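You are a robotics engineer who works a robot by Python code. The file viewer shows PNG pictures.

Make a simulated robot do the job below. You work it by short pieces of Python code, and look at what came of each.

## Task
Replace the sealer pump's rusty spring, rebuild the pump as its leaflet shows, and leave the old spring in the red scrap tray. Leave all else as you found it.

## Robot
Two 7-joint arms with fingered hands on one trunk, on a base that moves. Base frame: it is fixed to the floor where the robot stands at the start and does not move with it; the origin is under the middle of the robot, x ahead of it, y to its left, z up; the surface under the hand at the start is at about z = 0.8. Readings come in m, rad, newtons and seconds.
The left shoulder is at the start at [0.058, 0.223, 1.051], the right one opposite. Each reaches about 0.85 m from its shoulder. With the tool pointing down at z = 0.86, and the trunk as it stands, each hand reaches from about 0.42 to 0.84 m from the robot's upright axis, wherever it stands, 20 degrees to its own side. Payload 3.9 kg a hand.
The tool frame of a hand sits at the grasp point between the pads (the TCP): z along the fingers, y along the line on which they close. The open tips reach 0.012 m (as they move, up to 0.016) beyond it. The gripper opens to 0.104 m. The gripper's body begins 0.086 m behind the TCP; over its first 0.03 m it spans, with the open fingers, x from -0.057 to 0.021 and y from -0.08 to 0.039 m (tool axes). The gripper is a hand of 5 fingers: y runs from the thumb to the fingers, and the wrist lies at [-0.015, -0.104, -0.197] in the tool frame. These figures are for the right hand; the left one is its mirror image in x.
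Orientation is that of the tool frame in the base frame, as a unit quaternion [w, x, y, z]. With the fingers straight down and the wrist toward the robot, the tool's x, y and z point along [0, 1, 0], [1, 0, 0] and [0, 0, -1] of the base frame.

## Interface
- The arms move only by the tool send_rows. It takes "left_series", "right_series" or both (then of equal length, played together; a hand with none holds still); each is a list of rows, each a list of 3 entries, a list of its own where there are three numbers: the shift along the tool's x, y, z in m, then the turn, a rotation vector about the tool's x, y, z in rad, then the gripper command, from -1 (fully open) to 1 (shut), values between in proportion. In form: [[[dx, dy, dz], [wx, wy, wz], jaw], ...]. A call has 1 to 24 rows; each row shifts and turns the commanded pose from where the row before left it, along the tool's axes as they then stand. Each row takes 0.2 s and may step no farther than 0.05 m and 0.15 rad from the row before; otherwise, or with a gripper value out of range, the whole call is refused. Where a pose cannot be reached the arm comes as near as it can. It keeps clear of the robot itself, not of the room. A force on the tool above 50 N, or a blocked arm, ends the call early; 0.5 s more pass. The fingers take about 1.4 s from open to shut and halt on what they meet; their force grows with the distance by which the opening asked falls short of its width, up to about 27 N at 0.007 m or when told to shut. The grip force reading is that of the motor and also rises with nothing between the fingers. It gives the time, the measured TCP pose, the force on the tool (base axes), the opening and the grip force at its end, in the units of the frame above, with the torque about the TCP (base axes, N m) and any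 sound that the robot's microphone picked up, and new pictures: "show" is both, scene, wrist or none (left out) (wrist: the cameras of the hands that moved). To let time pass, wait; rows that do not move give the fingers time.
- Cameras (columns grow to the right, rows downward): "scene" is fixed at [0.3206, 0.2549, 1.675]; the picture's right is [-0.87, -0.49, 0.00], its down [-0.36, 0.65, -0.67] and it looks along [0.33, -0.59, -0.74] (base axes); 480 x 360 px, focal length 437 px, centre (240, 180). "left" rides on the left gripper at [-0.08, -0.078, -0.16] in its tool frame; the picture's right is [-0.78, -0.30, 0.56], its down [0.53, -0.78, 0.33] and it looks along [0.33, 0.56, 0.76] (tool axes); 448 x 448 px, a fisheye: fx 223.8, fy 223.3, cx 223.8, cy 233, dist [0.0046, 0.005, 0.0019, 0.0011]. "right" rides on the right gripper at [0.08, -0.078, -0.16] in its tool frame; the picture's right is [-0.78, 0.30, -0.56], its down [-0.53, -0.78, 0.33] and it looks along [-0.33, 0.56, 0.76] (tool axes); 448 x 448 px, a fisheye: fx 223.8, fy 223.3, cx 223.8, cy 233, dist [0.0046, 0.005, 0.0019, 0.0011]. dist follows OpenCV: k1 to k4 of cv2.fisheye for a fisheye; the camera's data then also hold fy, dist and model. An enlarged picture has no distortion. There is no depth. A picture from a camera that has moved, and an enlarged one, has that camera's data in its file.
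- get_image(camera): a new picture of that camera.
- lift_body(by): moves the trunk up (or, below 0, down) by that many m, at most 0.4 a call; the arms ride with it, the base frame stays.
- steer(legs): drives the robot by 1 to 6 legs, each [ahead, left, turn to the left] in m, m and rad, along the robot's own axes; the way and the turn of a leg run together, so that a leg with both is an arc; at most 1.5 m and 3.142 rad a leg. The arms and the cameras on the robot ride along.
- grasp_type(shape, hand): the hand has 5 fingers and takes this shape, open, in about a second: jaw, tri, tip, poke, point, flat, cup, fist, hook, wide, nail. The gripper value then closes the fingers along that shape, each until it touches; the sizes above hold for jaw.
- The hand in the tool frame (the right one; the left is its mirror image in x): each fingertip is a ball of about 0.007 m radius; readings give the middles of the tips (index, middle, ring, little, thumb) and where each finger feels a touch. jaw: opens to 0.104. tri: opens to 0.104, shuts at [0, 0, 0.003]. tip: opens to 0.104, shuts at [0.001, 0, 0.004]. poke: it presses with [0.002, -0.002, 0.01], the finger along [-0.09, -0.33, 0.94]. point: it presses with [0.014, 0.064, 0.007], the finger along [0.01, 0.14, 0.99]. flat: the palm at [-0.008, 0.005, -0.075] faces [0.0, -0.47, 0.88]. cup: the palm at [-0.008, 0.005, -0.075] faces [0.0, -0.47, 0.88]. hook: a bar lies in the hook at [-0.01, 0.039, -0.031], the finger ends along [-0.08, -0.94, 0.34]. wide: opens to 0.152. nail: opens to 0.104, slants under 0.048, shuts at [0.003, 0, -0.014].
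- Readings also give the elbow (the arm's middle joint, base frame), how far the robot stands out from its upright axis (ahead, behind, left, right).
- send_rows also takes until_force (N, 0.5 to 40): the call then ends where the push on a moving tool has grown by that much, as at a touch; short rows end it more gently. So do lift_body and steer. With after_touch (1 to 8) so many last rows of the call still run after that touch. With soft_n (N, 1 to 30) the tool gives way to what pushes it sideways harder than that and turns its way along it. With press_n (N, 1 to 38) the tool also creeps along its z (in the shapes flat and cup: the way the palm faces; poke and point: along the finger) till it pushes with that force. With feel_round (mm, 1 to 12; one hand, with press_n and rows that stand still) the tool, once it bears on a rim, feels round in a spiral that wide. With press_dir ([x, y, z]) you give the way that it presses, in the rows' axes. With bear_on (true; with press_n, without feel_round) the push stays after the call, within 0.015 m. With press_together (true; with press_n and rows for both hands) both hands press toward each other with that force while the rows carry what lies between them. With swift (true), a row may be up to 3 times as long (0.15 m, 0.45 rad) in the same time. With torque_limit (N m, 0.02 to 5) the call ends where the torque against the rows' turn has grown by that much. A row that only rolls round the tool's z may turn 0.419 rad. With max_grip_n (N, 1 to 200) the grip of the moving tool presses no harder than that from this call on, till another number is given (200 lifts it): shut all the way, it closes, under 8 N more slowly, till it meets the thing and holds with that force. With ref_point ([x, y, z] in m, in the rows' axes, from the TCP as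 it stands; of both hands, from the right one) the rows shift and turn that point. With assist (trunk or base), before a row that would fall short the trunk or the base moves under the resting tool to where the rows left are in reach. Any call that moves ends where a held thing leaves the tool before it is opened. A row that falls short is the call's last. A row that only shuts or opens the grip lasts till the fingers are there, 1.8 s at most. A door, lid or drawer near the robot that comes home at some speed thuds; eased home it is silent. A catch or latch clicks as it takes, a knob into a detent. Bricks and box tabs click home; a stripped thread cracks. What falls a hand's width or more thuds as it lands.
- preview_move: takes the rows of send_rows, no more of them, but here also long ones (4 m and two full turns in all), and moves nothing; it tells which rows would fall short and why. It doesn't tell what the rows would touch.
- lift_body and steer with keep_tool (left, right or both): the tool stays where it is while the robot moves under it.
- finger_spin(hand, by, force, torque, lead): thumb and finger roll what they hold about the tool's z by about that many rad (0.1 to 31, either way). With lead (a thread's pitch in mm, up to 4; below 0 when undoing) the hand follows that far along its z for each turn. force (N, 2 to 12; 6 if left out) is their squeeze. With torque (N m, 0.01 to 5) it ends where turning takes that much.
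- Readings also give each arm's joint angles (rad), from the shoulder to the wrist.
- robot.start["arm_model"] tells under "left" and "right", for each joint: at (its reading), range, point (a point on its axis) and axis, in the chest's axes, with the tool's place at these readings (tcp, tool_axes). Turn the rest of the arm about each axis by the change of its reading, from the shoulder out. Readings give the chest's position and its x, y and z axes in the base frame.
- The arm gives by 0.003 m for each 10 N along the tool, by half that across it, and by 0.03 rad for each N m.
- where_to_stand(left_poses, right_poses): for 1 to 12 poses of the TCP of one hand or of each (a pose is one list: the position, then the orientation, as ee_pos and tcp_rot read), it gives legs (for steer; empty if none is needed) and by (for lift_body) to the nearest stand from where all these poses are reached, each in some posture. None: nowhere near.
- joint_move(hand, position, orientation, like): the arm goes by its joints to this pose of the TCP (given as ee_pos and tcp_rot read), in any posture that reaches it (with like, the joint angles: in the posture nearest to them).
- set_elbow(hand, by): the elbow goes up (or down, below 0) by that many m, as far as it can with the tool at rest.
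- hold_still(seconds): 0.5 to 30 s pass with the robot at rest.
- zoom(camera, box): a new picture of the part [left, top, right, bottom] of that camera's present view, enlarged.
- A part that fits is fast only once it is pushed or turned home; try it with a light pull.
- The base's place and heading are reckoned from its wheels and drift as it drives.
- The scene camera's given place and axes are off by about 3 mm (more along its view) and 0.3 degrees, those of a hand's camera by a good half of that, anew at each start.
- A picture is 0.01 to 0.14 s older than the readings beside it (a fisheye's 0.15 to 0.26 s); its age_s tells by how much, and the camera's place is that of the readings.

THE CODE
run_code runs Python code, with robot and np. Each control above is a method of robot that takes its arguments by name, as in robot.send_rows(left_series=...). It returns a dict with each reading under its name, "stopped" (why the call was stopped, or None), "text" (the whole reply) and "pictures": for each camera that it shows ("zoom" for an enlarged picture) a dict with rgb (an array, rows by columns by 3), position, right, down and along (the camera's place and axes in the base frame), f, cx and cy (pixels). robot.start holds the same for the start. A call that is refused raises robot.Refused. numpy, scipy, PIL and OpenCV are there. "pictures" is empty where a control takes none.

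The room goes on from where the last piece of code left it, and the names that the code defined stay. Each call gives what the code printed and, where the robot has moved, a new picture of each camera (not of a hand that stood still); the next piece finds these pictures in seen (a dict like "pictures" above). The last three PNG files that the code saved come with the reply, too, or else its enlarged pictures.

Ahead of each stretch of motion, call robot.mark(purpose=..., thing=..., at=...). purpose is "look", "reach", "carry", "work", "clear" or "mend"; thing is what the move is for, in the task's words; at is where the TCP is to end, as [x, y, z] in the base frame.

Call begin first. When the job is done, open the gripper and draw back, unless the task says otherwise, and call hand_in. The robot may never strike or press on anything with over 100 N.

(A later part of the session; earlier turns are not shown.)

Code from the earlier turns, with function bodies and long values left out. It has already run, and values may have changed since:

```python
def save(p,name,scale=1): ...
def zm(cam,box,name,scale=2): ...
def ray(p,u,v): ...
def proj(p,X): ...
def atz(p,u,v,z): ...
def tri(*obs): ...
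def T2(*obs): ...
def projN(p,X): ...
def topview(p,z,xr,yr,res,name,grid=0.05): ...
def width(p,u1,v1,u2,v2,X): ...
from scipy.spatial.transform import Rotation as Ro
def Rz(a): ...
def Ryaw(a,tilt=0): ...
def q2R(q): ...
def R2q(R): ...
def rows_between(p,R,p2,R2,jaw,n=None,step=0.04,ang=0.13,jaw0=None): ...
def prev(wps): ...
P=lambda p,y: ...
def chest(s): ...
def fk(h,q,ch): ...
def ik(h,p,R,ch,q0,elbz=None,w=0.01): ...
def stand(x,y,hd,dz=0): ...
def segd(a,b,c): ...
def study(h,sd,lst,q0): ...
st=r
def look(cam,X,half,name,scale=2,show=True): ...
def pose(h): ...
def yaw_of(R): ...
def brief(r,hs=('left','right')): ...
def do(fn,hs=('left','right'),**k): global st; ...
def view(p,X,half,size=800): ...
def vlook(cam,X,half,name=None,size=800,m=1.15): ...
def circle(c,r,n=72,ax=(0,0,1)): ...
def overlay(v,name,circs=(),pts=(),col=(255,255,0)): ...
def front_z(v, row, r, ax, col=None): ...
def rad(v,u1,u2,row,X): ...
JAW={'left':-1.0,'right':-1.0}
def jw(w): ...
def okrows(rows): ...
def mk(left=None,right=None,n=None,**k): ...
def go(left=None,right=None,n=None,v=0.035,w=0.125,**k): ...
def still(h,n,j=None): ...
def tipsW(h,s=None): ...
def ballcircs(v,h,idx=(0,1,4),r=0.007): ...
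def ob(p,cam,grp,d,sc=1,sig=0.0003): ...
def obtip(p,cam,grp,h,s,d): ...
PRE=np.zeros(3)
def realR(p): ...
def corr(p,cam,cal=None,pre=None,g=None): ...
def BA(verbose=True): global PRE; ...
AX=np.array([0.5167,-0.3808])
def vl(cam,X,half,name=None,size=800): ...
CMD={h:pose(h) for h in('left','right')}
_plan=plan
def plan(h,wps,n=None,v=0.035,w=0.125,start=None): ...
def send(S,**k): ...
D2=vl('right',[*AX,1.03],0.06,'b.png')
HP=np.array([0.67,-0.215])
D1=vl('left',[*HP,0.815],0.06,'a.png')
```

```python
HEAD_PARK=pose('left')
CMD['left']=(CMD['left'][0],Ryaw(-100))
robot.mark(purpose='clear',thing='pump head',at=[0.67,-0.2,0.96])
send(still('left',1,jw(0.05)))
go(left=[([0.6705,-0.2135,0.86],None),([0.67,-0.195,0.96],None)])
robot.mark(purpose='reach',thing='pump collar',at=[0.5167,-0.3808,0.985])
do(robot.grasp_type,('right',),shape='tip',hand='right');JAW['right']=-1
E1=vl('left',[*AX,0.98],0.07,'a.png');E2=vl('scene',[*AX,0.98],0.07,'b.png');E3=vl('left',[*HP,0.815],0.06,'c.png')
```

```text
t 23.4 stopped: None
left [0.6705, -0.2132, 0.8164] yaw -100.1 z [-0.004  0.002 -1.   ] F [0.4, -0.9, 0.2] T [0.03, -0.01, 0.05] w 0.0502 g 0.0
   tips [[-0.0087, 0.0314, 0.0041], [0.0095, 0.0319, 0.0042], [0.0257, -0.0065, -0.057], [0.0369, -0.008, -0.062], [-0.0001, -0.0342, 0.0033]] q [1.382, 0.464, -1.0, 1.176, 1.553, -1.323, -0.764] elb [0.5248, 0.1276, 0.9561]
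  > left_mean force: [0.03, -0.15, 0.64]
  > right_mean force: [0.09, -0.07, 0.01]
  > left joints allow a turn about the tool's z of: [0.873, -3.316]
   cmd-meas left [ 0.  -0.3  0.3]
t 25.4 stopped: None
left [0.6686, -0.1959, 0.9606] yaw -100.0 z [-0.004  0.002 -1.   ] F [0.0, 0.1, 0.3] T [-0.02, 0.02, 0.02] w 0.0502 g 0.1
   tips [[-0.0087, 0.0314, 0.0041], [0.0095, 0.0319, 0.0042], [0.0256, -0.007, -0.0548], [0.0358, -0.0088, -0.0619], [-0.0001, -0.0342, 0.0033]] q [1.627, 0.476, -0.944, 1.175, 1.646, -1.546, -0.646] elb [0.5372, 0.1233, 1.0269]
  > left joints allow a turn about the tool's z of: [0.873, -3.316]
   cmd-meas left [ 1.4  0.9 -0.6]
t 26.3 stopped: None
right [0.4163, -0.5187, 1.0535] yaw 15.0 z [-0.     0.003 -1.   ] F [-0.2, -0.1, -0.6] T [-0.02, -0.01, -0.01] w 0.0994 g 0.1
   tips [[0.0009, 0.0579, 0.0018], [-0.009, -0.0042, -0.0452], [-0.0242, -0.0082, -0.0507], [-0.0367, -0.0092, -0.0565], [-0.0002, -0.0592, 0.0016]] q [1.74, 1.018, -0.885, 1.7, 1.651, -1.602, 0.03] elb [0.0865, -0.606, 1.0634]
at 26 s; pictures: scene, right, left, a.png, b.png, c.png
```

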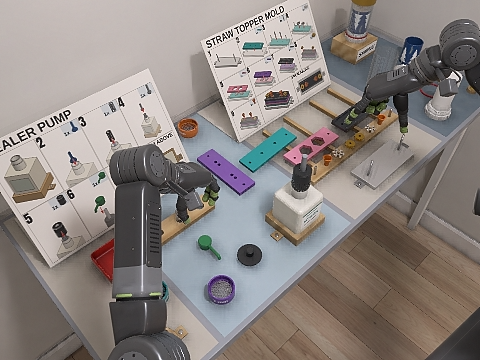

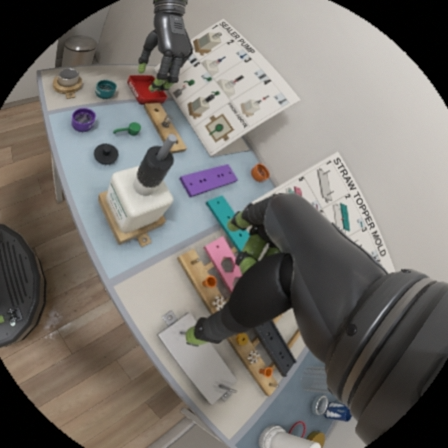

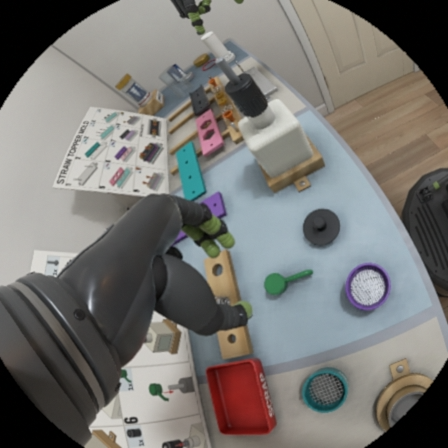

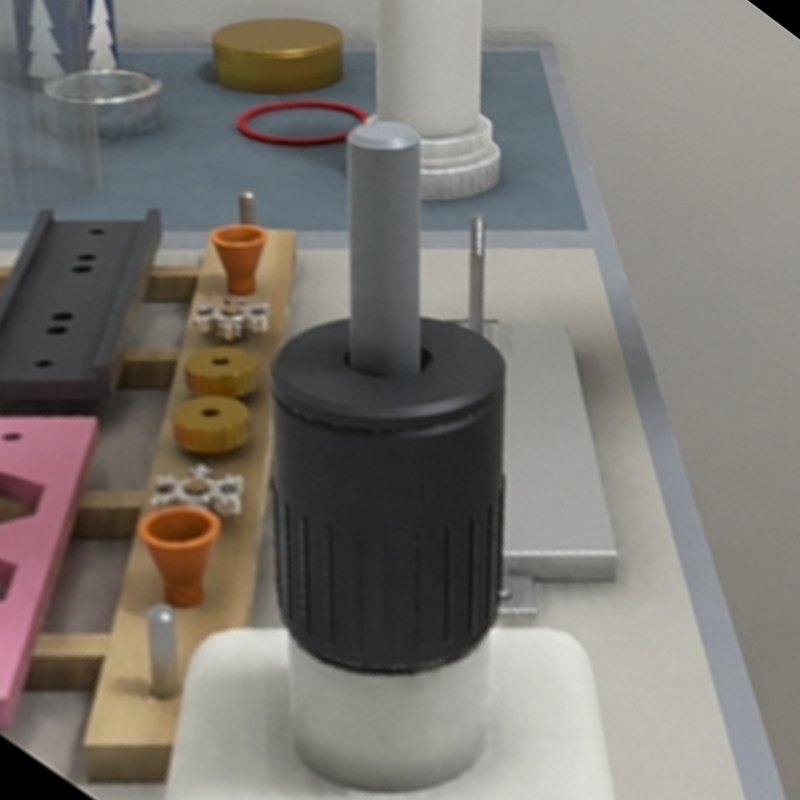

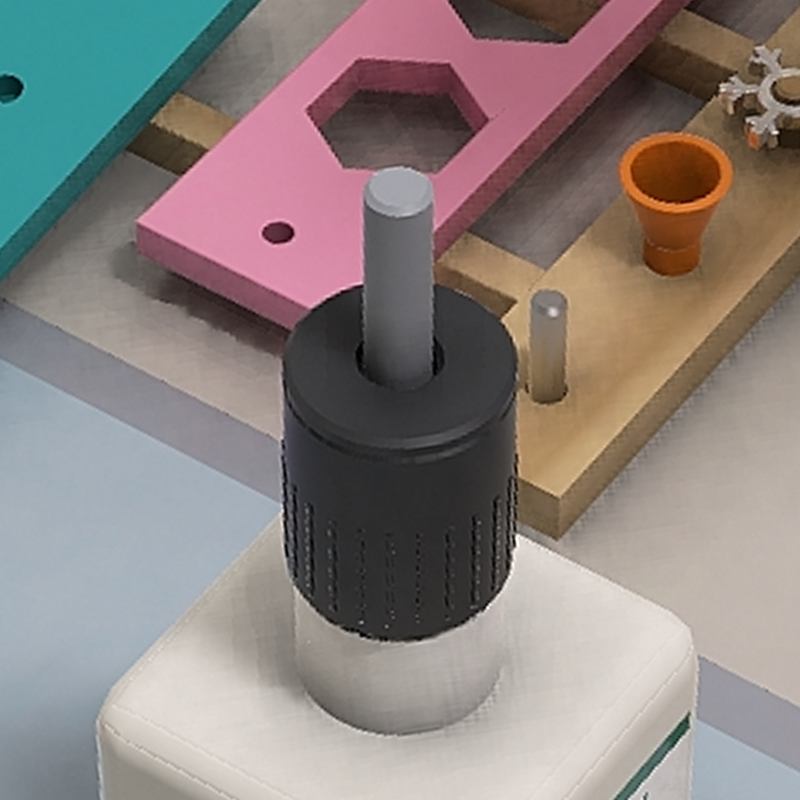

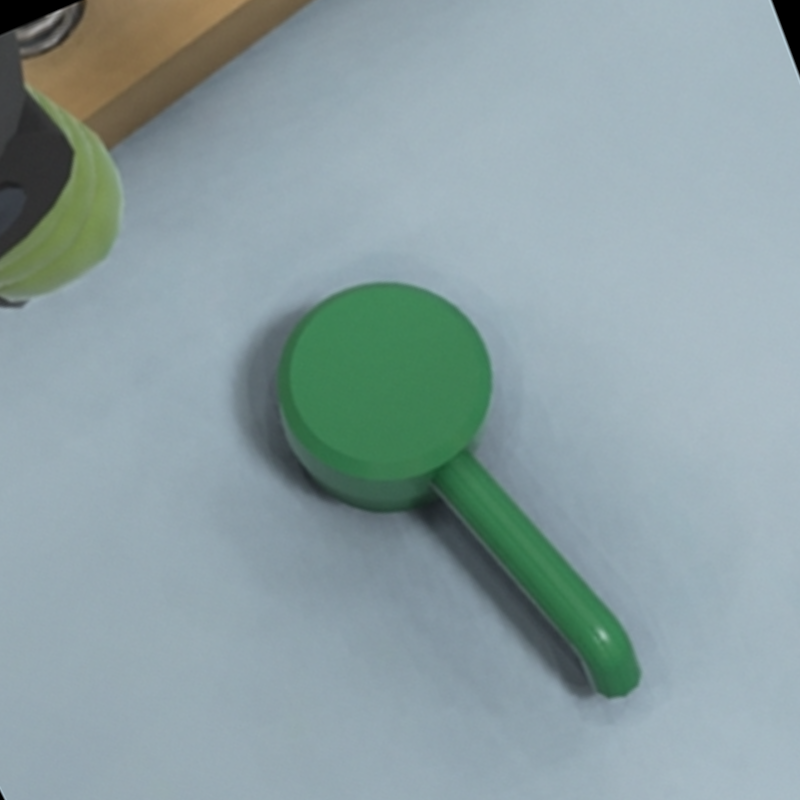

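```python
print(tri((E1,388,363),(E2,400,357)),tri((E1,384,134),(E2,398,188)))
print('collar bottom',front_z(E1,674,0.0205,AX),front_z(E2,642,0.0205,AX),'top edge',front_z(E1,426,0.0205,AX),'shoulder',front_z(E1,789,0.0188,AX))
CMD['right']=(np.array([0.4163,-0.5187,1.0535]),Ryaw(15))
for y0,y1 in [(-60,90),(-80,100),(-90,110)]:
    rows=rows_between(*CMD['right'],[*AX,1.06],Ryaw(y0),-1,n=5)+rows_between([*AX,1.06],Ryaw(y0),[*AX,0.979],Ryaw(y0),-1,n=2)
    rows+=[[[0,0,0],[0,0,-np.radians(y1-y0)/12],-1]]*12
    print(y0,y1,robot.preview_move(right_series=rows)['text'])
ch=chest(st);q=st['right_joint angles']
for y in range(-90,111,20):
    q,e,er,pts=ik('right',np.array([*AX,0.979]),Ryaw(y),ch,q,elbz=1.08,w=0.003);print(y,np.round(q,2),round(e,4),np.round(pts[3],2),np.round(pts[5],2))
```

```text
(array([ 0.5178, -0.3851,  0.9857]), [0.0004079953260681591, 0.0004079953260681628]) (array([ 0.5183, -0.3849,  1.0273]), [0.00011194442941293758, 0.00011194442941302212])
collar bottom 0.9365 0.9390999999999999 top edge 0.9853 shoulder 0.9102
-60 90 every row is in reach
right fingertips at the last pose, as now bent (base frame): [[0.516, -0.323, 0.978], [0.525, -0.385, 1.025], [0.541, -0.389, 1.03], [0.553, -0.39, 1.036], [0.516, -0.44, 0.978]]
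-80 100 every row is in reach
right fingertips at the last pose, as now bent (base frame): [[0.506, -0.324, 0.978], [0.526, -0.384, 1.025], [0.542, -0.385, 1.03], [0.554, -0.384, 1.036], [0.526, -0.44, 0.978]]
-90 110 every row is in reach
right fingertips at the last pose, as now bent (base frame): [[0.496, -0.327, 0.978], [0.526, -0.382, 1.025], [0.542, -0.38, 1.03], [0.554, -0.377, 1.036], [0.536, -0.437, 0.978]]
-90 [ 2.17  0.28 -1.77  1.5   1.49 -1.96  2.23] 0.0002 [ 0.27 -0.47  1.18] [ 0.5  -0.28  1.18]
-70 [ 2.03  0.39 -1.55  1.66  1.25 -1.96  1.93] 0.0001 [ 0.26 -0.5   1.14] [ 0.47 -0.29  1.18]
-50 [ 1.82  0.47 -1.27  1.78  1.03 -1.95  1.55] 0.0 [ 0.25 -0.53  1.08] [ 0.44 -0.31  1.18]
-30 [ 1.83  0.58 -1.27  1.84  1.1  -1.72  1.25] 0.0 [ 0.22 -0.55  1.08] [ 0.42 -0.34  1.18]
-10 [ 1.83  0.68 -1.28  1.84  1.22 -1.49  0.9 ] 0.0 [ 0.2  -0.57  1.08] [ 0.41 -0.38  1.18]
10 [ 1.84  0.73 -1.3   1.78  1.42 -1.31  0.48] 0.0 [ 0.18 -0.58  1.08] [ 0.42 -0.41  1.18]
30 [ 1.84  0.74 -1.31  1.67  1.67 -1.24  0.02] 0.0 [ 0.18 -0.58  1.08] [ 0.43 -0.45  1.18]
50 [ 1.84  0.69 -1.31  1.51  1.91 -1.31 -0.45] 0.0 [ 0.19 -0.57  1.08] [ 0.46 -0.47  1.18]
70 [ 1.83  0.6  -1.3   1.32  2.06 -1.47 -0.85] 0.0 [ 0.22 -0.55  1.08] [ 0.5  -0.48  1.18]
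90 [ 1.82  0.48 -1.28  1.12  2.13 -1.7  -1.2 ] 0.0 [ 0.25 -0.53  1.08] [ 0.53 -0.49  1.18]
110 [ 1.82  0.33 -1.23  0.91  2.09 -1.96 -1.53] 0.0 [ 0.28 -0.5   1.08] [ 0.57 -0.47  1.18]
at 26 s; pictures: scene
```

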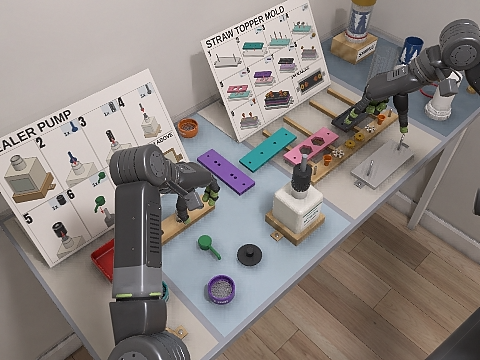

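```python
robot.mark(purpose='reach',thing='pump collar',at=[0.5167,-0.3808,0.979])
do(robot.grasp_type,('right',),shape='tri',hand='right');JAW['right']=-1
go(right=[([0.49,-0.415,1.062],Ryaw(-35),jw(0.08)),([*AX,1.045],Ryaw(-55),jw(0.07)),([*AX,0.979],None,jw(0.062))])
E1=vl('left',[*AX,0.99],0.06,'a.png');E2=vl('scene',[*AX,0.99],0.06,'b.png');E3=vl('right',[*AX,0.99],0.055,'c.png')
```

```text
t 27.2 stopped: None
right [0.4163, -0.5187, 1.0534] yaw 15.1 z [-0.     0.003 -1.   ] F [-0.1, -0.9, 0.1] T [0.02, -0.04, 0.02] w 0.0943 g 0.1
   tips [[0.0096, 0.058, 0.0032], [-0.0088, 0.0512, 0.005], [-0.0253, -0.008, -0.0542], [-0.0357, -0.0086, -0.0605], [-0.0002, -0.0592, 0.0016]] q [1.74, 1.018, -0.885, 1.7, 1.651, -1.602, 0.03] elb [0.0865, -0.606, 1.0634]
t 31.8 stopped: None
right [0.5159, -0.3811, 0.9788] yaw -54.8 z [-0.002 -0.001 -1.   ] F [-0.7, 0.2, 0.4] T [-0.02, -0.02, 0.0] w 0.0633 g 0.0
   tips [[0.0085, 0.0384, 0.0045], [-0.0089, 0.0377, 0.0046], [-0.0254, -0.0078, -0.0558], [-0.0361, -0.0084, -0.0612], [-0.0009, -0.0392, 0.0025]] q [2.126, 0.471, -1.658, 1.761, 1.29, -1.737, 1.754] elb [0.2281, -0.5185, 1.1623]
  > right joints allow a turn about the tool's z of: [1.745, -3.142]
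   cmd-meas right [0.8 0.3 0.2]
at 32 s; pictures: scene, right, a.png, b.png, c.png
```

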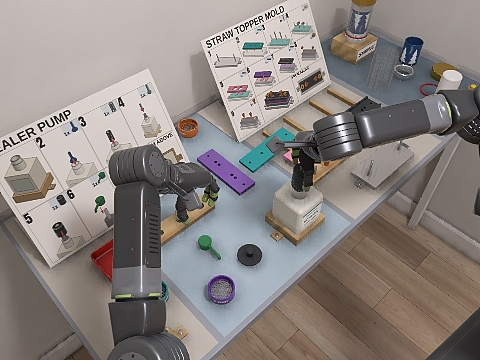

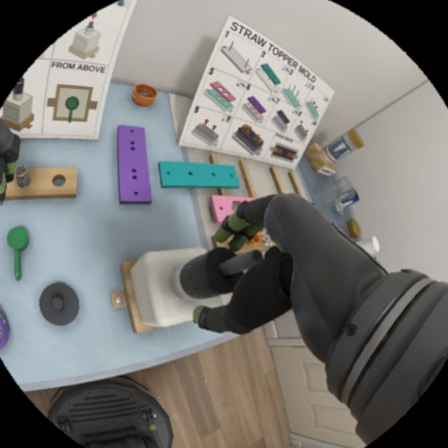

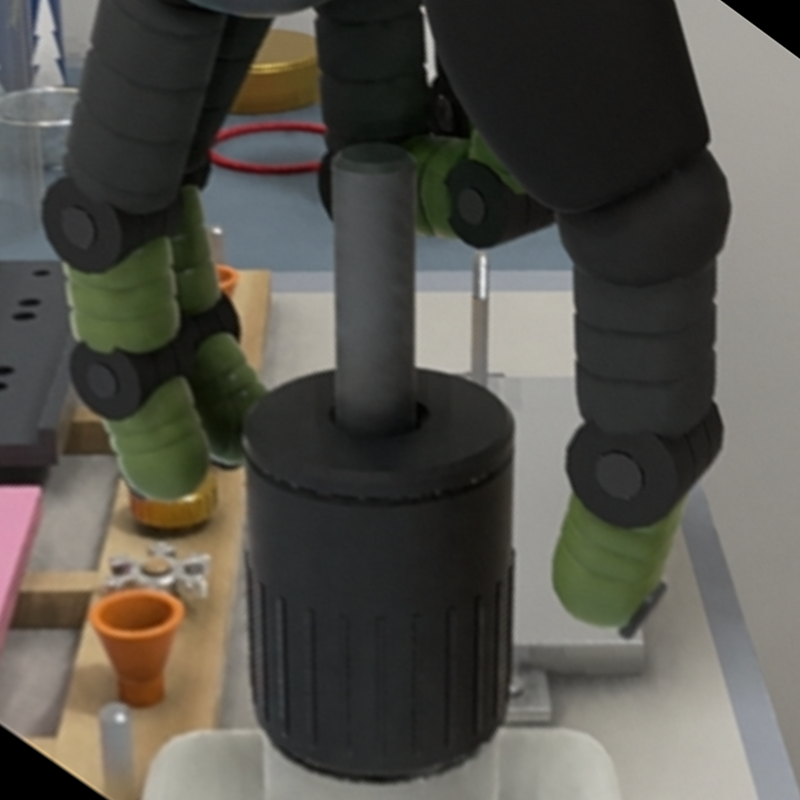

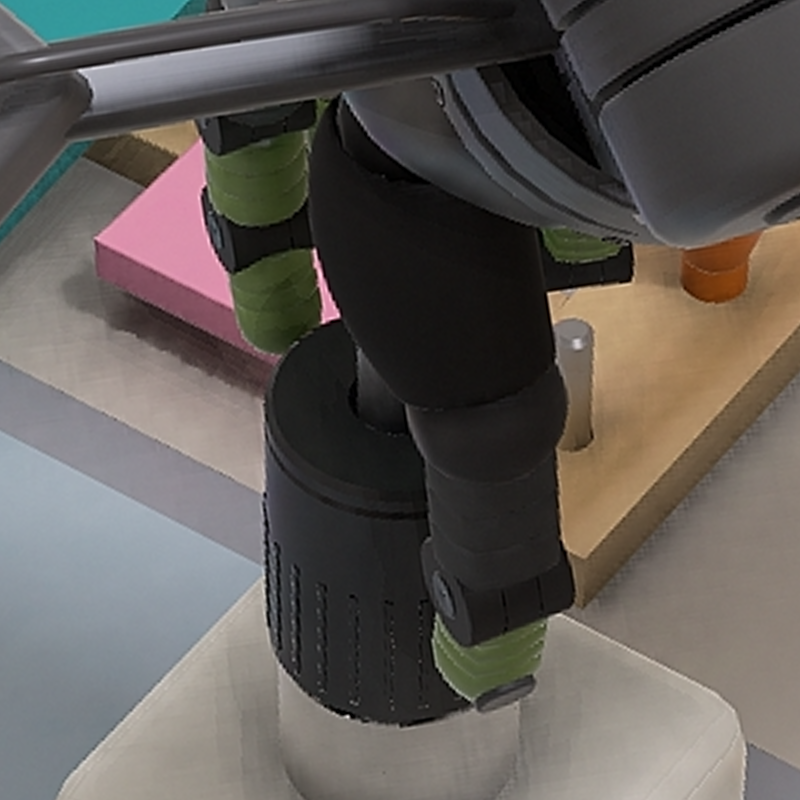

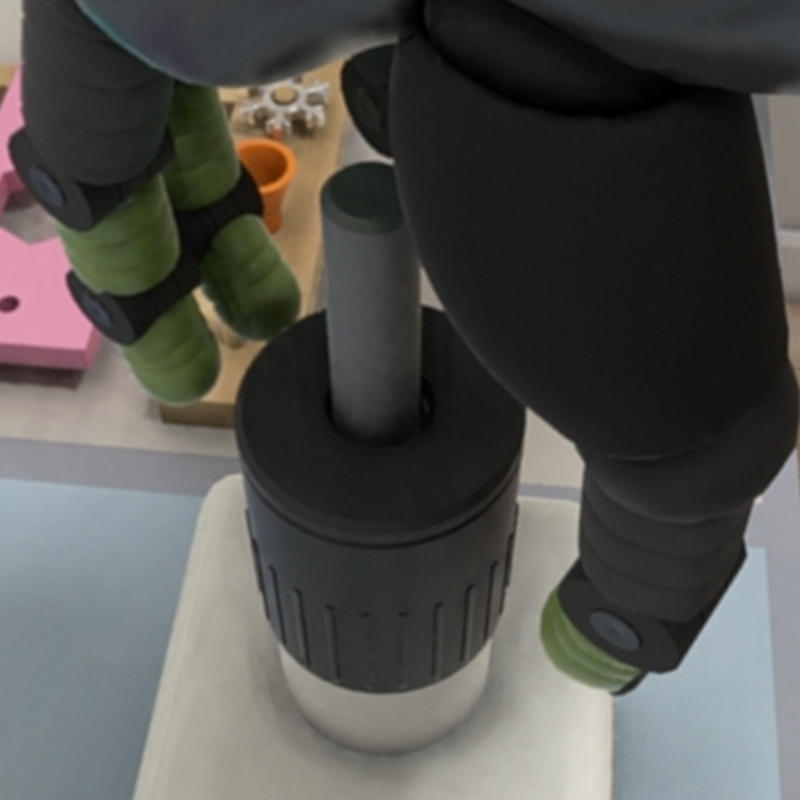

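```python
import re
def touches(h,r=None):
    r=r or st
    return r.get(h+'_touch')
def fitc(h,R_=None):
    t=np.array([x for x in touches(h) if isinstance(x,(list,tuple,np.ndarray))],float);b=np.array(st[h+'_fingertips'])[[0,1,4]]
    out=[]
    for pts in (t,b):
        if len(pts)<3: continue
        A=np.c_[2*pts[:,:2],np.ones(len(pts))];s=np.linalg.lstsq(A,(pts[:,:2]**2).sum(1),rcond=None)[0]
        p,R=pose(h);print('  centre tool',np.round(s[:2],4),'r %.4f'%np.sqrt(s[2]+s[0]**2+s[1]**2),'base',p+R@np.array([s[0],s[1],0]))
send(still('right',1,1.0))
print([k for k in st.keys()])
fitc('right')
E3=vl('right',[*AX,0.99],0.055,'c.png')
```

```text
t 34.0 stopped: None
right [0.5157, -0.3816, 0.9786] yaw -54.8 z [-0.002 -0.001 -1.   ] F [0.9, -0.5, 0.3] T [-0.06, -0.02, -0.03] w 0.029 g 27.1
   tips [[0.0089, 0.0241, 0.0036], [-0.0081, 0.0238, 0.0045], [-0.0246, -0.0073, -0.0613], [-0.0362, -0.0081, -0.0683], [0.0003, -0.024, 0.0033]] q [2.126, 0.473, -1.656, 1.763, 1.29, -1.738, 1.756] elb [0.2283, -0.5188, 1.1636]
  > left_mean force: [-0.29, -0.15, -0.01]
  > right_mean force: [0.38, -0.36, 0.14]
  > right_touch: [[0.0071, 0.0201, 0.004], [-0.0061, 0.0188, 0.0034], -, -, [0.001, -0.0189, 0.0026]]
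  > right joints allow a turn about the tool's z of: [1.745, -3.142]
   cmd-meas right [1.  0.8 0.4]
['stopped', 'text', 'clock', 'left_ee_pos', 'left_tcp_rot', 'left_wrist_force', 'left_mean force', 'left_torque', 'left_gripper_width', 'left_grasp_force', 'left_shape', 'left_fingertips', 'left_joint angles', 'left_elbow', 'right_ee_pos', 'right_tcp_rot', 'right_wrist_force', 'right_mean force', 'right_torque', 'right_gripper_width', 'right_grasp_force', 'right_shape', 'right_fingertips', 'right_touch', 'right_joint angles', 'right_elbow', "right joints allow a turn about the tool's z of", 'trunk travel left (down, up)', 'robot x, y, heading', 'stands out', 'chest position', 'chest axes', 'pictures']
  centre tool [0.0023 0.0009] r 0.0198 base [ 0.5181 -0.381   0.9786]
  centre tool [0.0008 0.0007] r 0.0247 base [ 0.5168 -0.3817  0.9786]
at 34 s; pictures: scene, right, c.png
```

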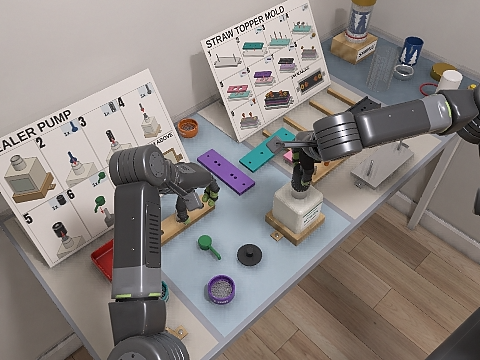

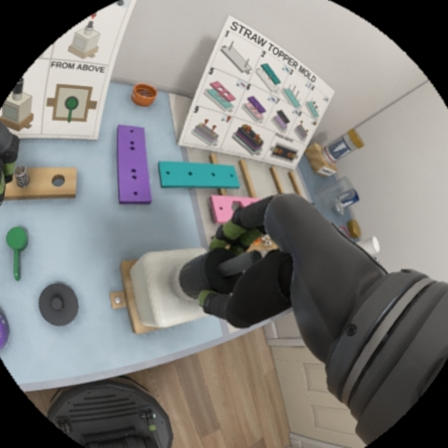

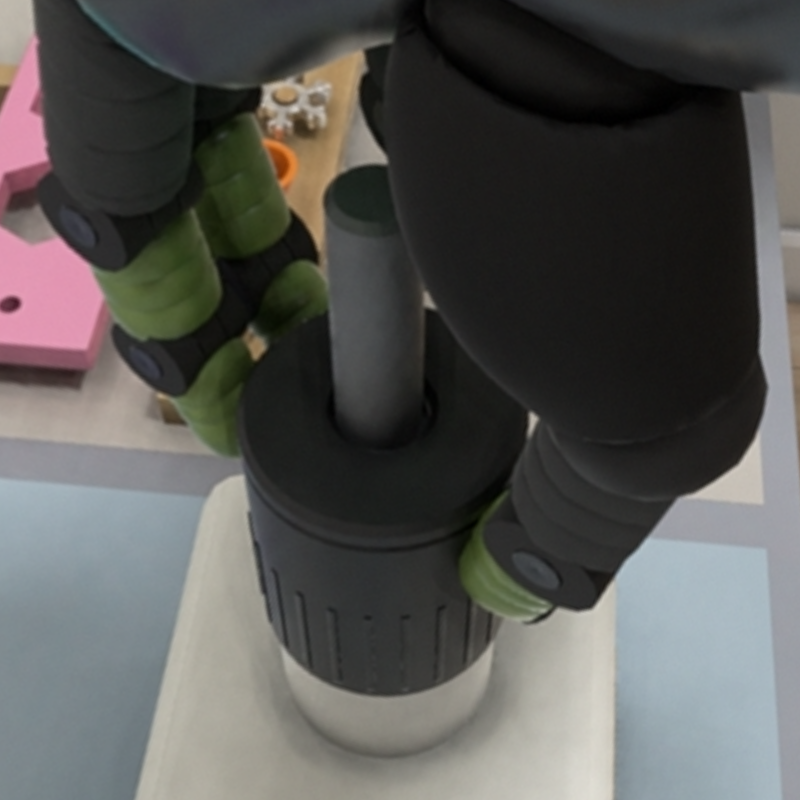

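```python
def turnrows(ang,rise,j=1.0,top=0.24,first=(0.05,0.08,0.12,0.17)):
    a=abs(ang);pre=list(first);post=[0.14,0.07];rem=a-sum(pre)-sum(post);n=max(1,int(np.ceil(rem/top)))
    st_=pre+[rem/n]*n+post
    return [[[0,0,-rise*s/a],[0,0,float(np.sign(ang)*s)],j] for s in st_]
COL0=pose('right')
robot.mark(purpose='work',thing='pump collar',at=[0.5167,-0.3808,0.98])
send({'right_series':turnrows(-np.radians(150),0.0012)},torque_limit=1.2)
fitc('right')
E1=vl('left',[*AX,0.98],0.07,'a.png');E2=vl('scene',[*AX,0.98],0.07,'b.png')
print('collar bottom',front_z(E1,674,0.0205,AX))
```

```text
t 37.4 stopped: None
right [0.5165, -0.3822, 0.9808] yaw 95.3 z [ 0.003  0.012 -1.   ] F [3.1, -2.3, -1.6] T [-0.05, -0.03, -0.03] w 0.0272 g 27.0
   tips [[0.0095, 0.0218, 0.0035], [-0.009, 0.0234, 0.0042], [-0.0247, -0.0047, -0.0669], [-0.0372, -0.0051, -0.0712], [-0.0017, -0.0238, 0.003]] q [1.838, 0.452, -1.29, 1.082, 2.155, -1.754, -1.283] elb [0.2514, -0.5234, 1.0831]
  > right_touch: [[0.0067, 0.0194, 0.0049], [-0.0075, 0.0184, 0.0042], -, -, [-0.0008, -0.0198, 0.0025]]
  > right joints allow a turn about the tool's z of: [4.363, -0.524]
   cmd-meas right [ 0.2  1.4 -0.6]
  centre tool [0.0009 0.0002] r 0.0201 base [ 0.5156 -0.3821  0.9808]
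  centre tool [-0.0017  0.0004] r 0.0242 base [ 0.5181 -0.3817  0.9808]
collar bottom 0.9365
at 37 s; pictures: scene, right, a.png, b.png
```

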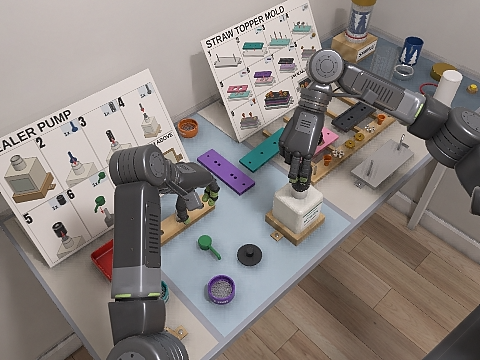

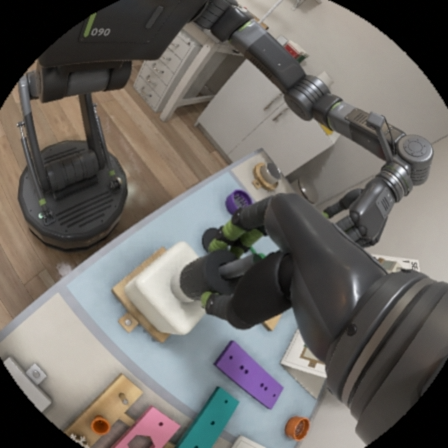

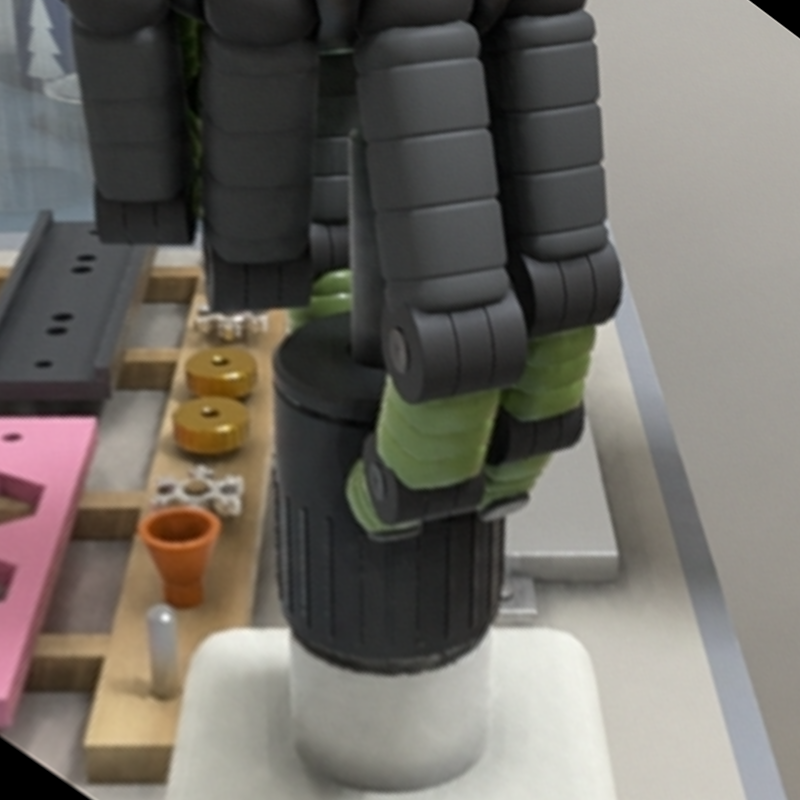

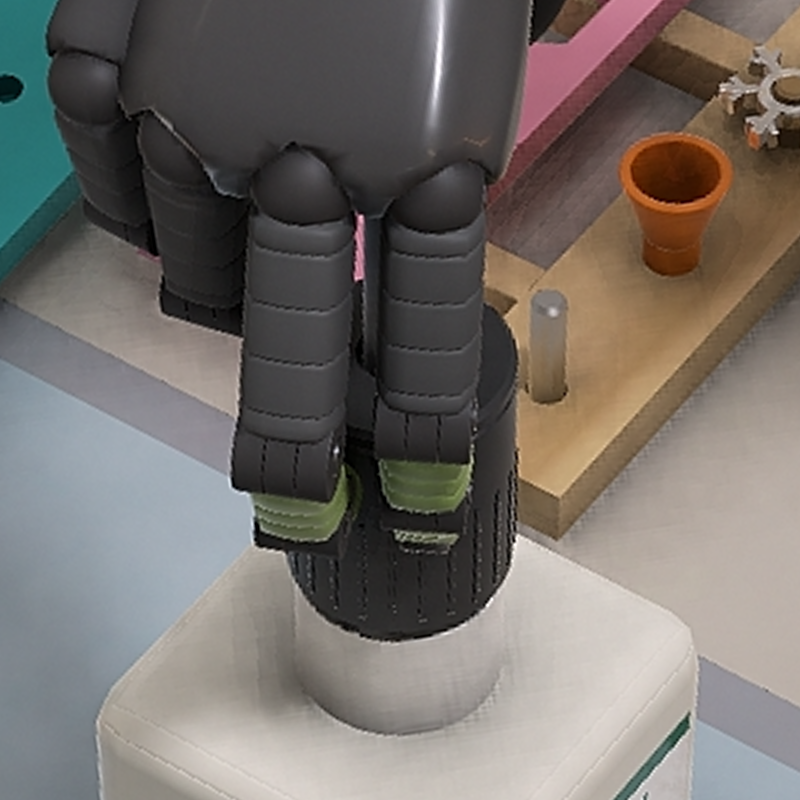

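```python
F1=vl('left',[*AX,0.94],0.03,'a.png');F2=vl('scene',[*AX,0.94],0.04,'b.png');F3=vl('right',[*AX,0.96],0.045,'c.png')
print(front_z(E1,673,0.0205,AX))
```

```text
0.9368
at 37 s; pictures: a.png, b.png, c.png
```

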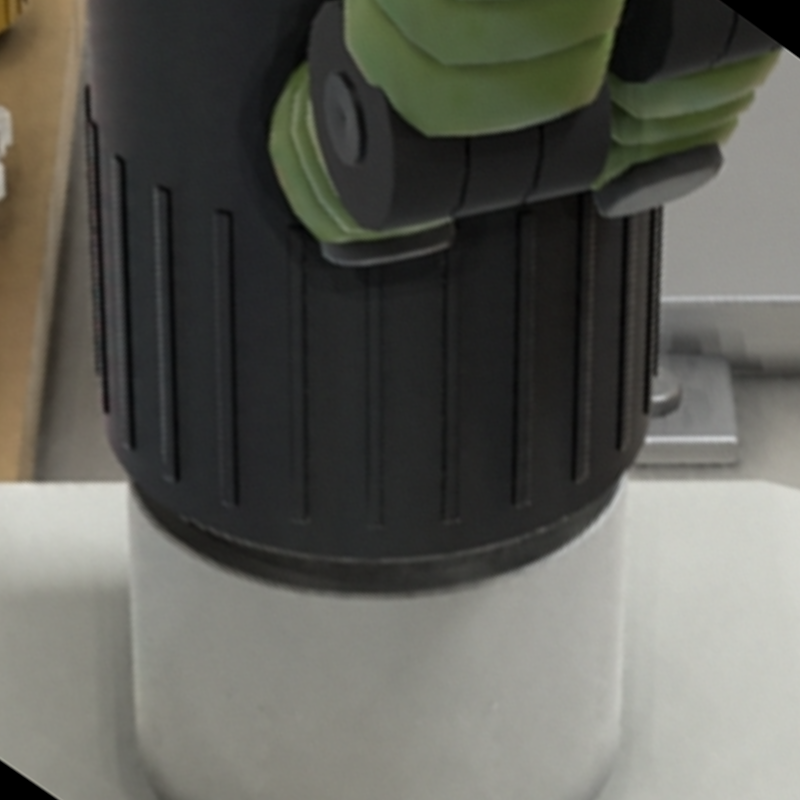

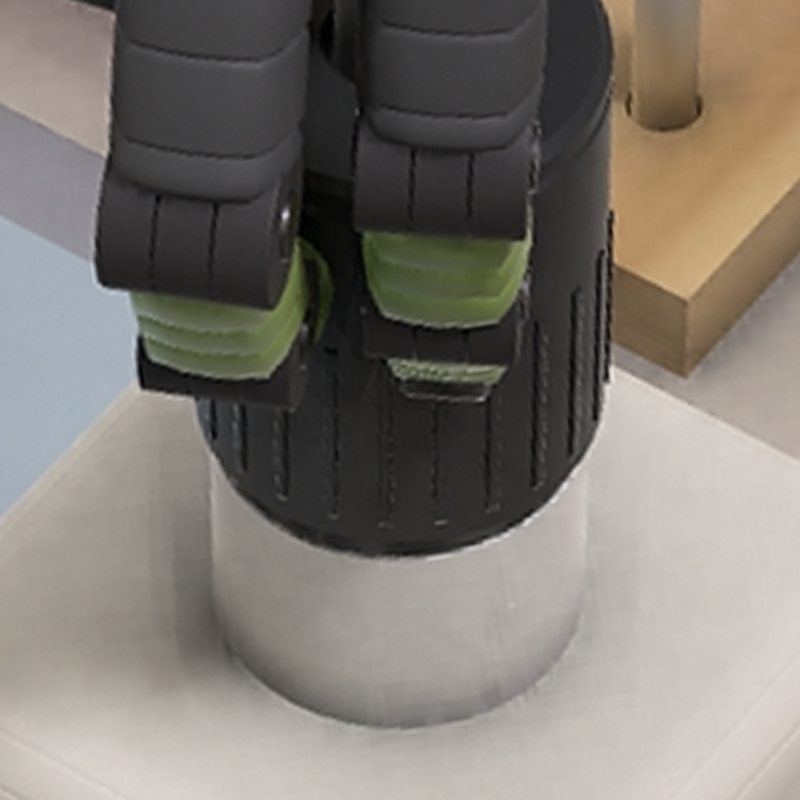

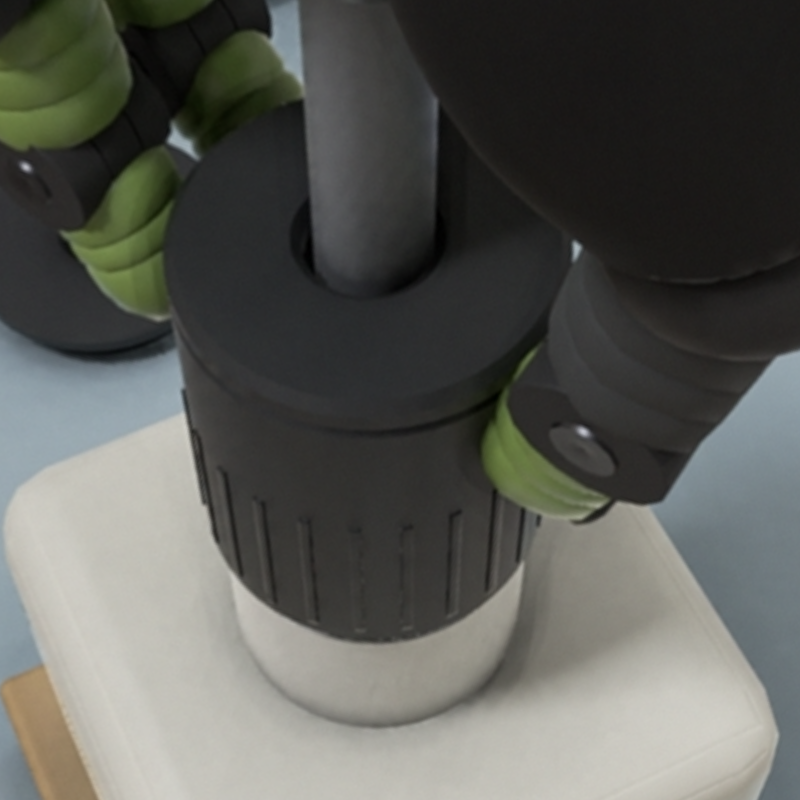

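```python
def rewind(ang,h='right',w=0.06):
    rows=[[[0,0,0],[0,0,0],jw(w)]]+turnrows(ang,0,jw(w),top=0.3,first=(0.1,0.2))+[[[0,0,0],[0,0,0],jw(w)],[[0,0,0],[0,0,0],1.0]]
    return send({h+'_series':rows})
def stroke(ang,rise,lim=1.2,**k):
    return send({'right_series':turnrows(ang,rise,first=(0.08,0.16))+[[[0,0,0],[0,0,0],1.0]]*2},torque_limit=lim,**k)
rewind(np.radians(150))
stroke(-np.radians(150),0.0013)
F1=vl('left',[*AX,0.94],0.03,'a.png');F3=vl('right',[*AX,0.97],0.055,'c.png')
```

```text
t 43.9 stopped: None
right [0.5153, -0.382, 0.982] yaw -55.0 z [-0.004 -0.001 -1.   ] F [-0.1, -0.5, 0.2] T [0.0, -0.01, -0.06] w 0.0323 g 27.2
   tips [[0.0091, 0.0228, 0.0043], [-0.0093, 0.0223, 0.0031], [-0.0252, -0.0065, -0.0591], [-0.0359, -0.0083, -0.0647], [-0.0001, -0.0254, 0.0029]] q [2.152, 0.471, -1.67, 1.754, 1.312, -1.733, 1.747] elb [0.2276, -0.5155, 1.1676]
  > left_mean force: [0.04, 0.19, 0.02]
  > right_mean force: [0.06, -0.05, 0.18]
  > right_touch: [[0.0081, 0.0202, 0.0038], [-0.0071, 0.0182, 0.0031], -, -, [0.0002, -0.0202, 0.0035]]
  > right joints allow a turn about the tool's z of: [1.745, -3.142]
   cmd-meas right [ 1.4  1.2 -1.8]
t 47.4 stopped: None
right [0.518, -0.3814, 0.9837] yaw 95.0 z [ 0.007  0.012 -1.   ] F [5.6, -0.2, -1.2] T [-0.03, -0.04, 0.02] w 0.0287 g 27.0
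   tips [[0.0091, 0.0228, 0.0043], [-0.0087, 0.0218, 0.0033], [-0.0246, -0.0046, -0.0665], [-0.0375, -0.005, -0.0691], [0.0, -0.0236, 0.0035]] q [1.84, 0.45, -1.299, 1.072, 2.161, -1.749, -1.292] elb [0.2493, -0.5217, 1.088]
  > left_mean force: [0.11, 0.08, 0.19]
  > right_mean force: [6.15, -0.35, -1.61]
  > right_touch: [[0.0084, 0.0188, 0.0042], [-0.008, 0.0198, 0.0043], -, -, [0.0002, -0.0198, 0.0032]]
  > right joints allow a turn about the tool's z of: [4.363, -0.524]
   cmd-meas right [-1.3  0.6 -2.2]
at 47 s; pictures: scene, right, a.png, c.png
```

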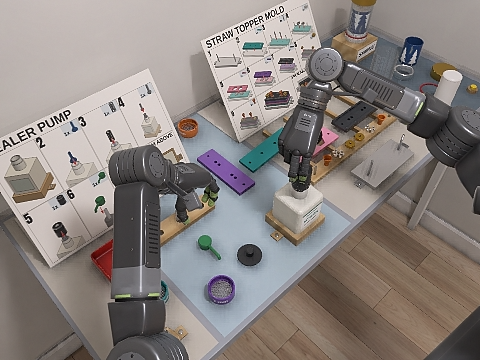

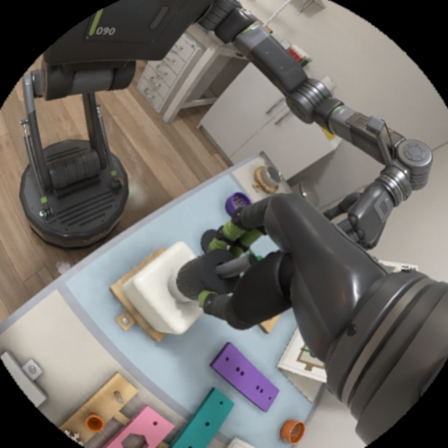

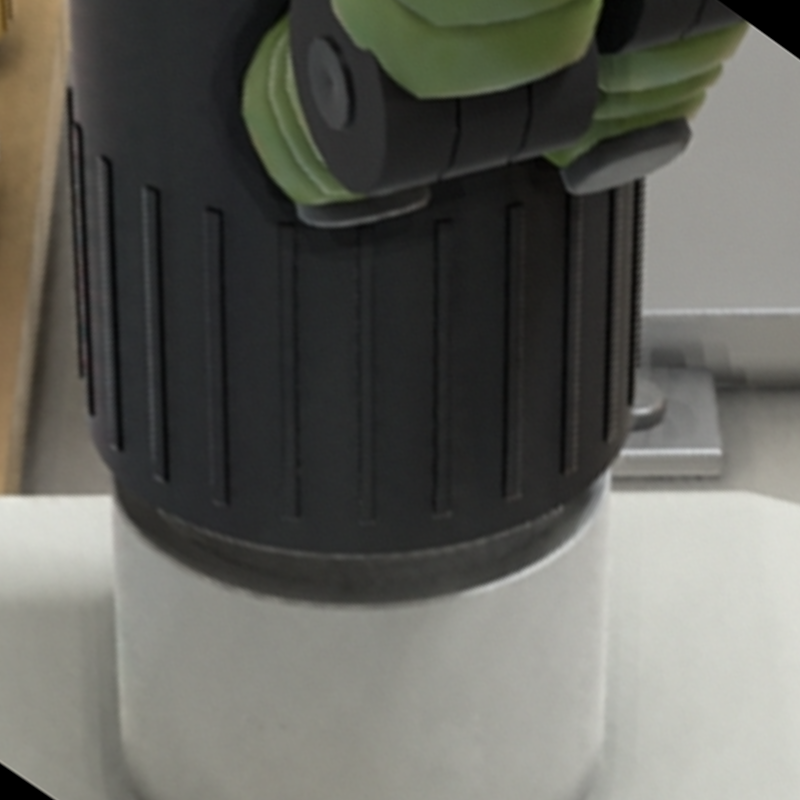

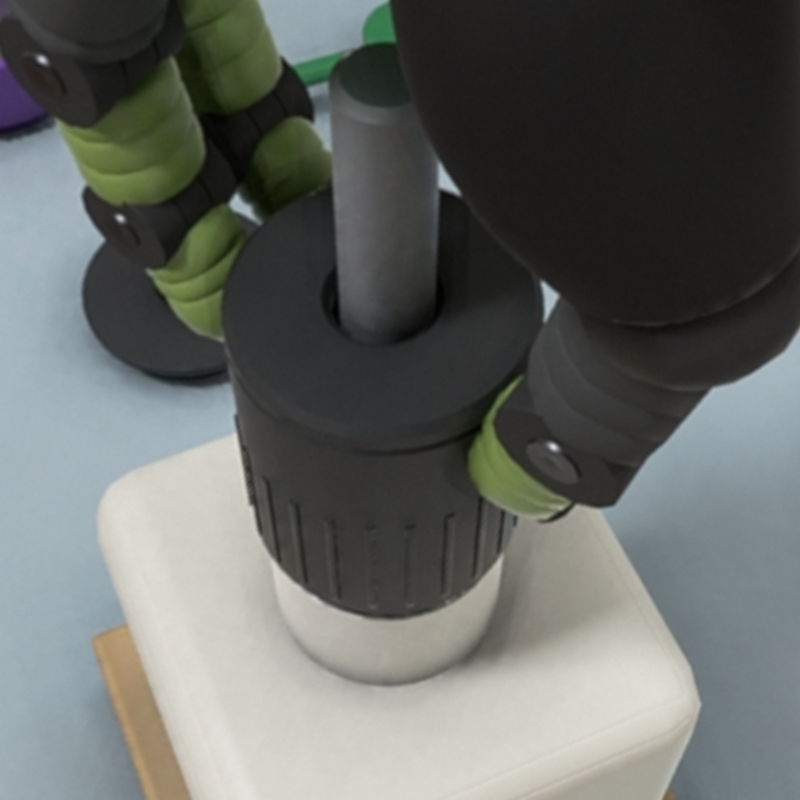

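```python
rewind(np.radians(150))
stroke(-np.radians(150),0.0013)
F1=vl('left',[*AX,0.94],0.03,'a.png');F3=vl('right',[*AX,0.97],0.055,'c.png')
```

```text
t 54.2 stopped: None
right [0.5157, -0.38, 0.9835] yaw -54.8 z [-0.001  0.002 -1.   ] F [1.5, -2.4, 0.7] T [-0.01, 0.01, 0.0] w 0.0304 g 26.9
   tips [[0.0089, 0.0245, 0.0033], [-0.01, 0.0241, 0.0038], [-0.0251, -0.0072, -0.0601], [-0.0359, -0.0077, -0.0666], [0.0, -0.0236, 0.0035]] q [2.152, 0.466, -1.682, 1.754, 1.312, -1.723, 1.756] elb [0.226, -0.5157, 1.1746]
  > left_mean force: [0.19, 0.08, -0.08]
  > right_mean force: [0.61, -0.91, 0.13]
  > right_touch: [[0.0077, 0.0204, 0.0043], [-0.0073, 0.02, 0.0044], -, -, [0.0007, -0.0191, 0.0033]]
  > right joints allow a turn about the tool's z of: [1.745, -3.142]
   cmd-meas right [ 1.  -0.8 -2. ]
t 57.5 stopped: None
right [0.5181, -0.3806, 0.9853] yaw 95.2 z [ 0.006  0.002 -1.   ] F [3.8, -2.2, 0.9] T [-0.08, -0.02, 0.04] w 0.0297 g 26.9
   tips [[0.0093, 0.0229, 0.0047], [-0.0086, 0.0224, 0.0035], [-0.025, -0.0039, -0.0661], [-0.0371, -0.0057, -0.0714], [-0.0008, -0.0253, 0.0025]] q [1.85, 0.447, -1.309, 1.068, 2.162, -1.751, -1.29] elb [0.2503, -0.5202, 1.0905]
  > left_mean force: [-0.42, 0.05, 0.04]
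  > right_mean force: [4.87, -2.3, 0.91]
  > right_touch: [[0.0091, 0.019, 0.0045], [-0.0072, 0.0187, 0.0033], -, -, [0.0014, -0.0204, 0.0027]]
  > right joints allow a turn about the tool's z of: [4.363, -0.524]
   cmd-meas right [-1.4 -0.2 -2.5]
at 58 s; pictures: scene, a.png, c.png
```

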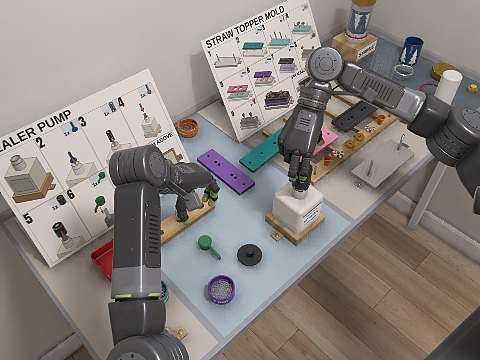

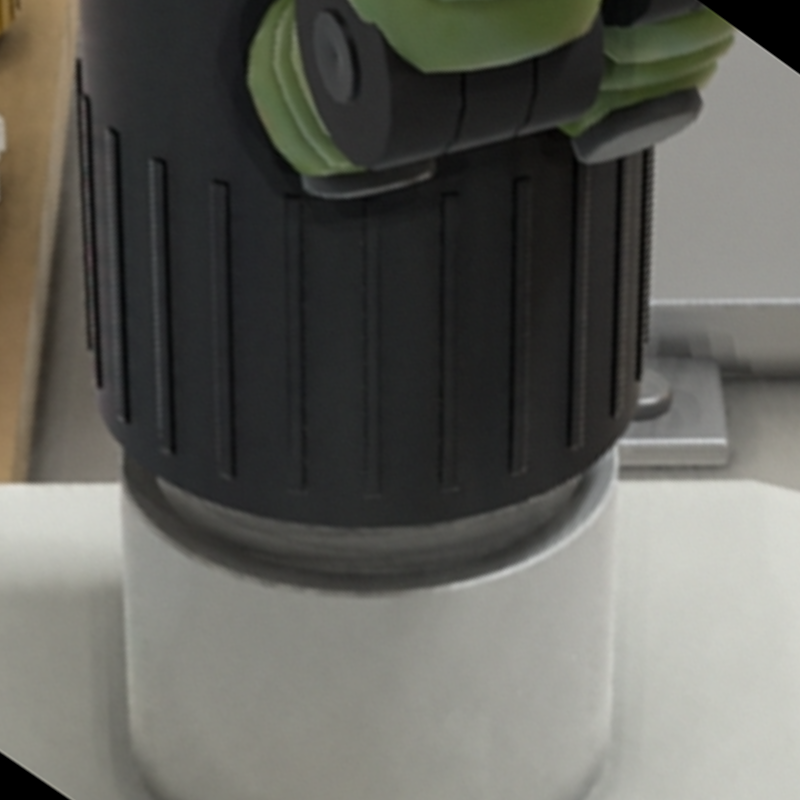

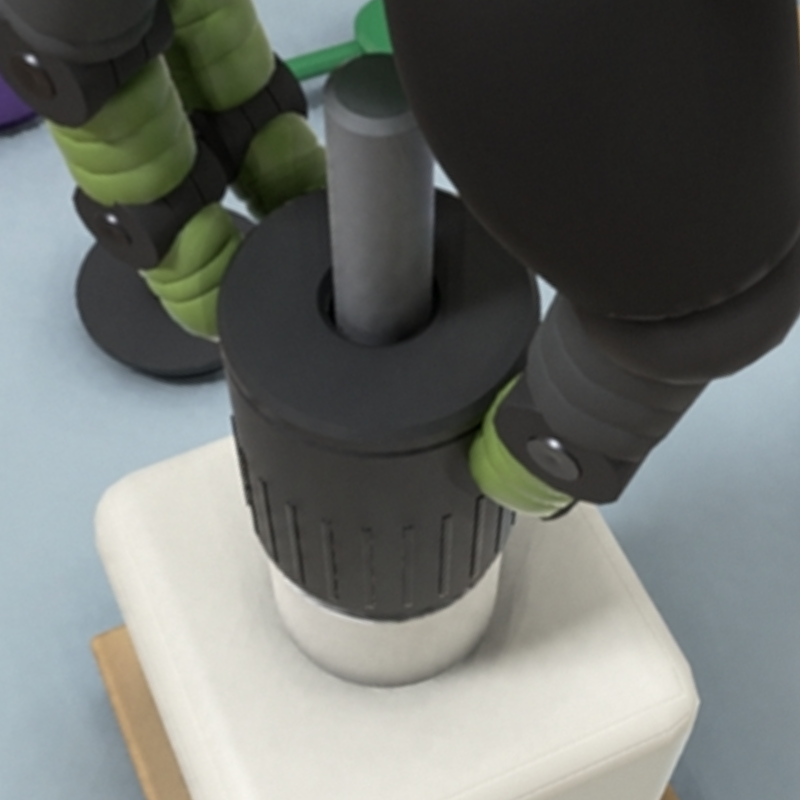

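```python
send({'right_series':[[[0,0,-0.0015],[0,0,0],1.0]]*5},until_force=5)
F1=vl('left',[*AX,0.94],0.03,'a.png')
```

```text
t 58.9 stopped: stopped in row 4 (right hand): the force on the tool changed by as much as was asked; the commanded pose now lies on the row's line, as far along as the tool got
right [0.5177, -0.3807, 0.9854] yaw 95.2 z [ 0.004  0.004 -1.   ] F [4.8, -1.6, 0.7] T [-0.04, -0.01, -0.01] w 0.0298 g 27.4
   tips [[0.0093, 0.0229, 0.0047], [-0.01, 0.0224, 0.0029], [-0.025, -0.0039, -0.0661], [-0.0371, -0.0057, -0.0714], [0.0002, -0.0239, 0.0036]] q [1.848, 0.447, -1.306, 1.068, 2.161, -1.752, -1.29] elb [0.255, -0.5228, 1.089]
  > right_touch: [[0.0081, 0.0184, 0.0051], [-0.0063, 0.0188, 0.0029], -, -, [0.0016, -0.0194, 0.0031]]
  > right joints allow a turn about the tool's z of: [4.363, -0.524]
  > stopped in row 4 (right hand): the force on the tool changed by as much as was asked; the commanded pose now lies on the row's line, as far along as the tool got
   cmd-meas right [0. 0. 0.]
at 59 s; pictures: scene, a.png
```

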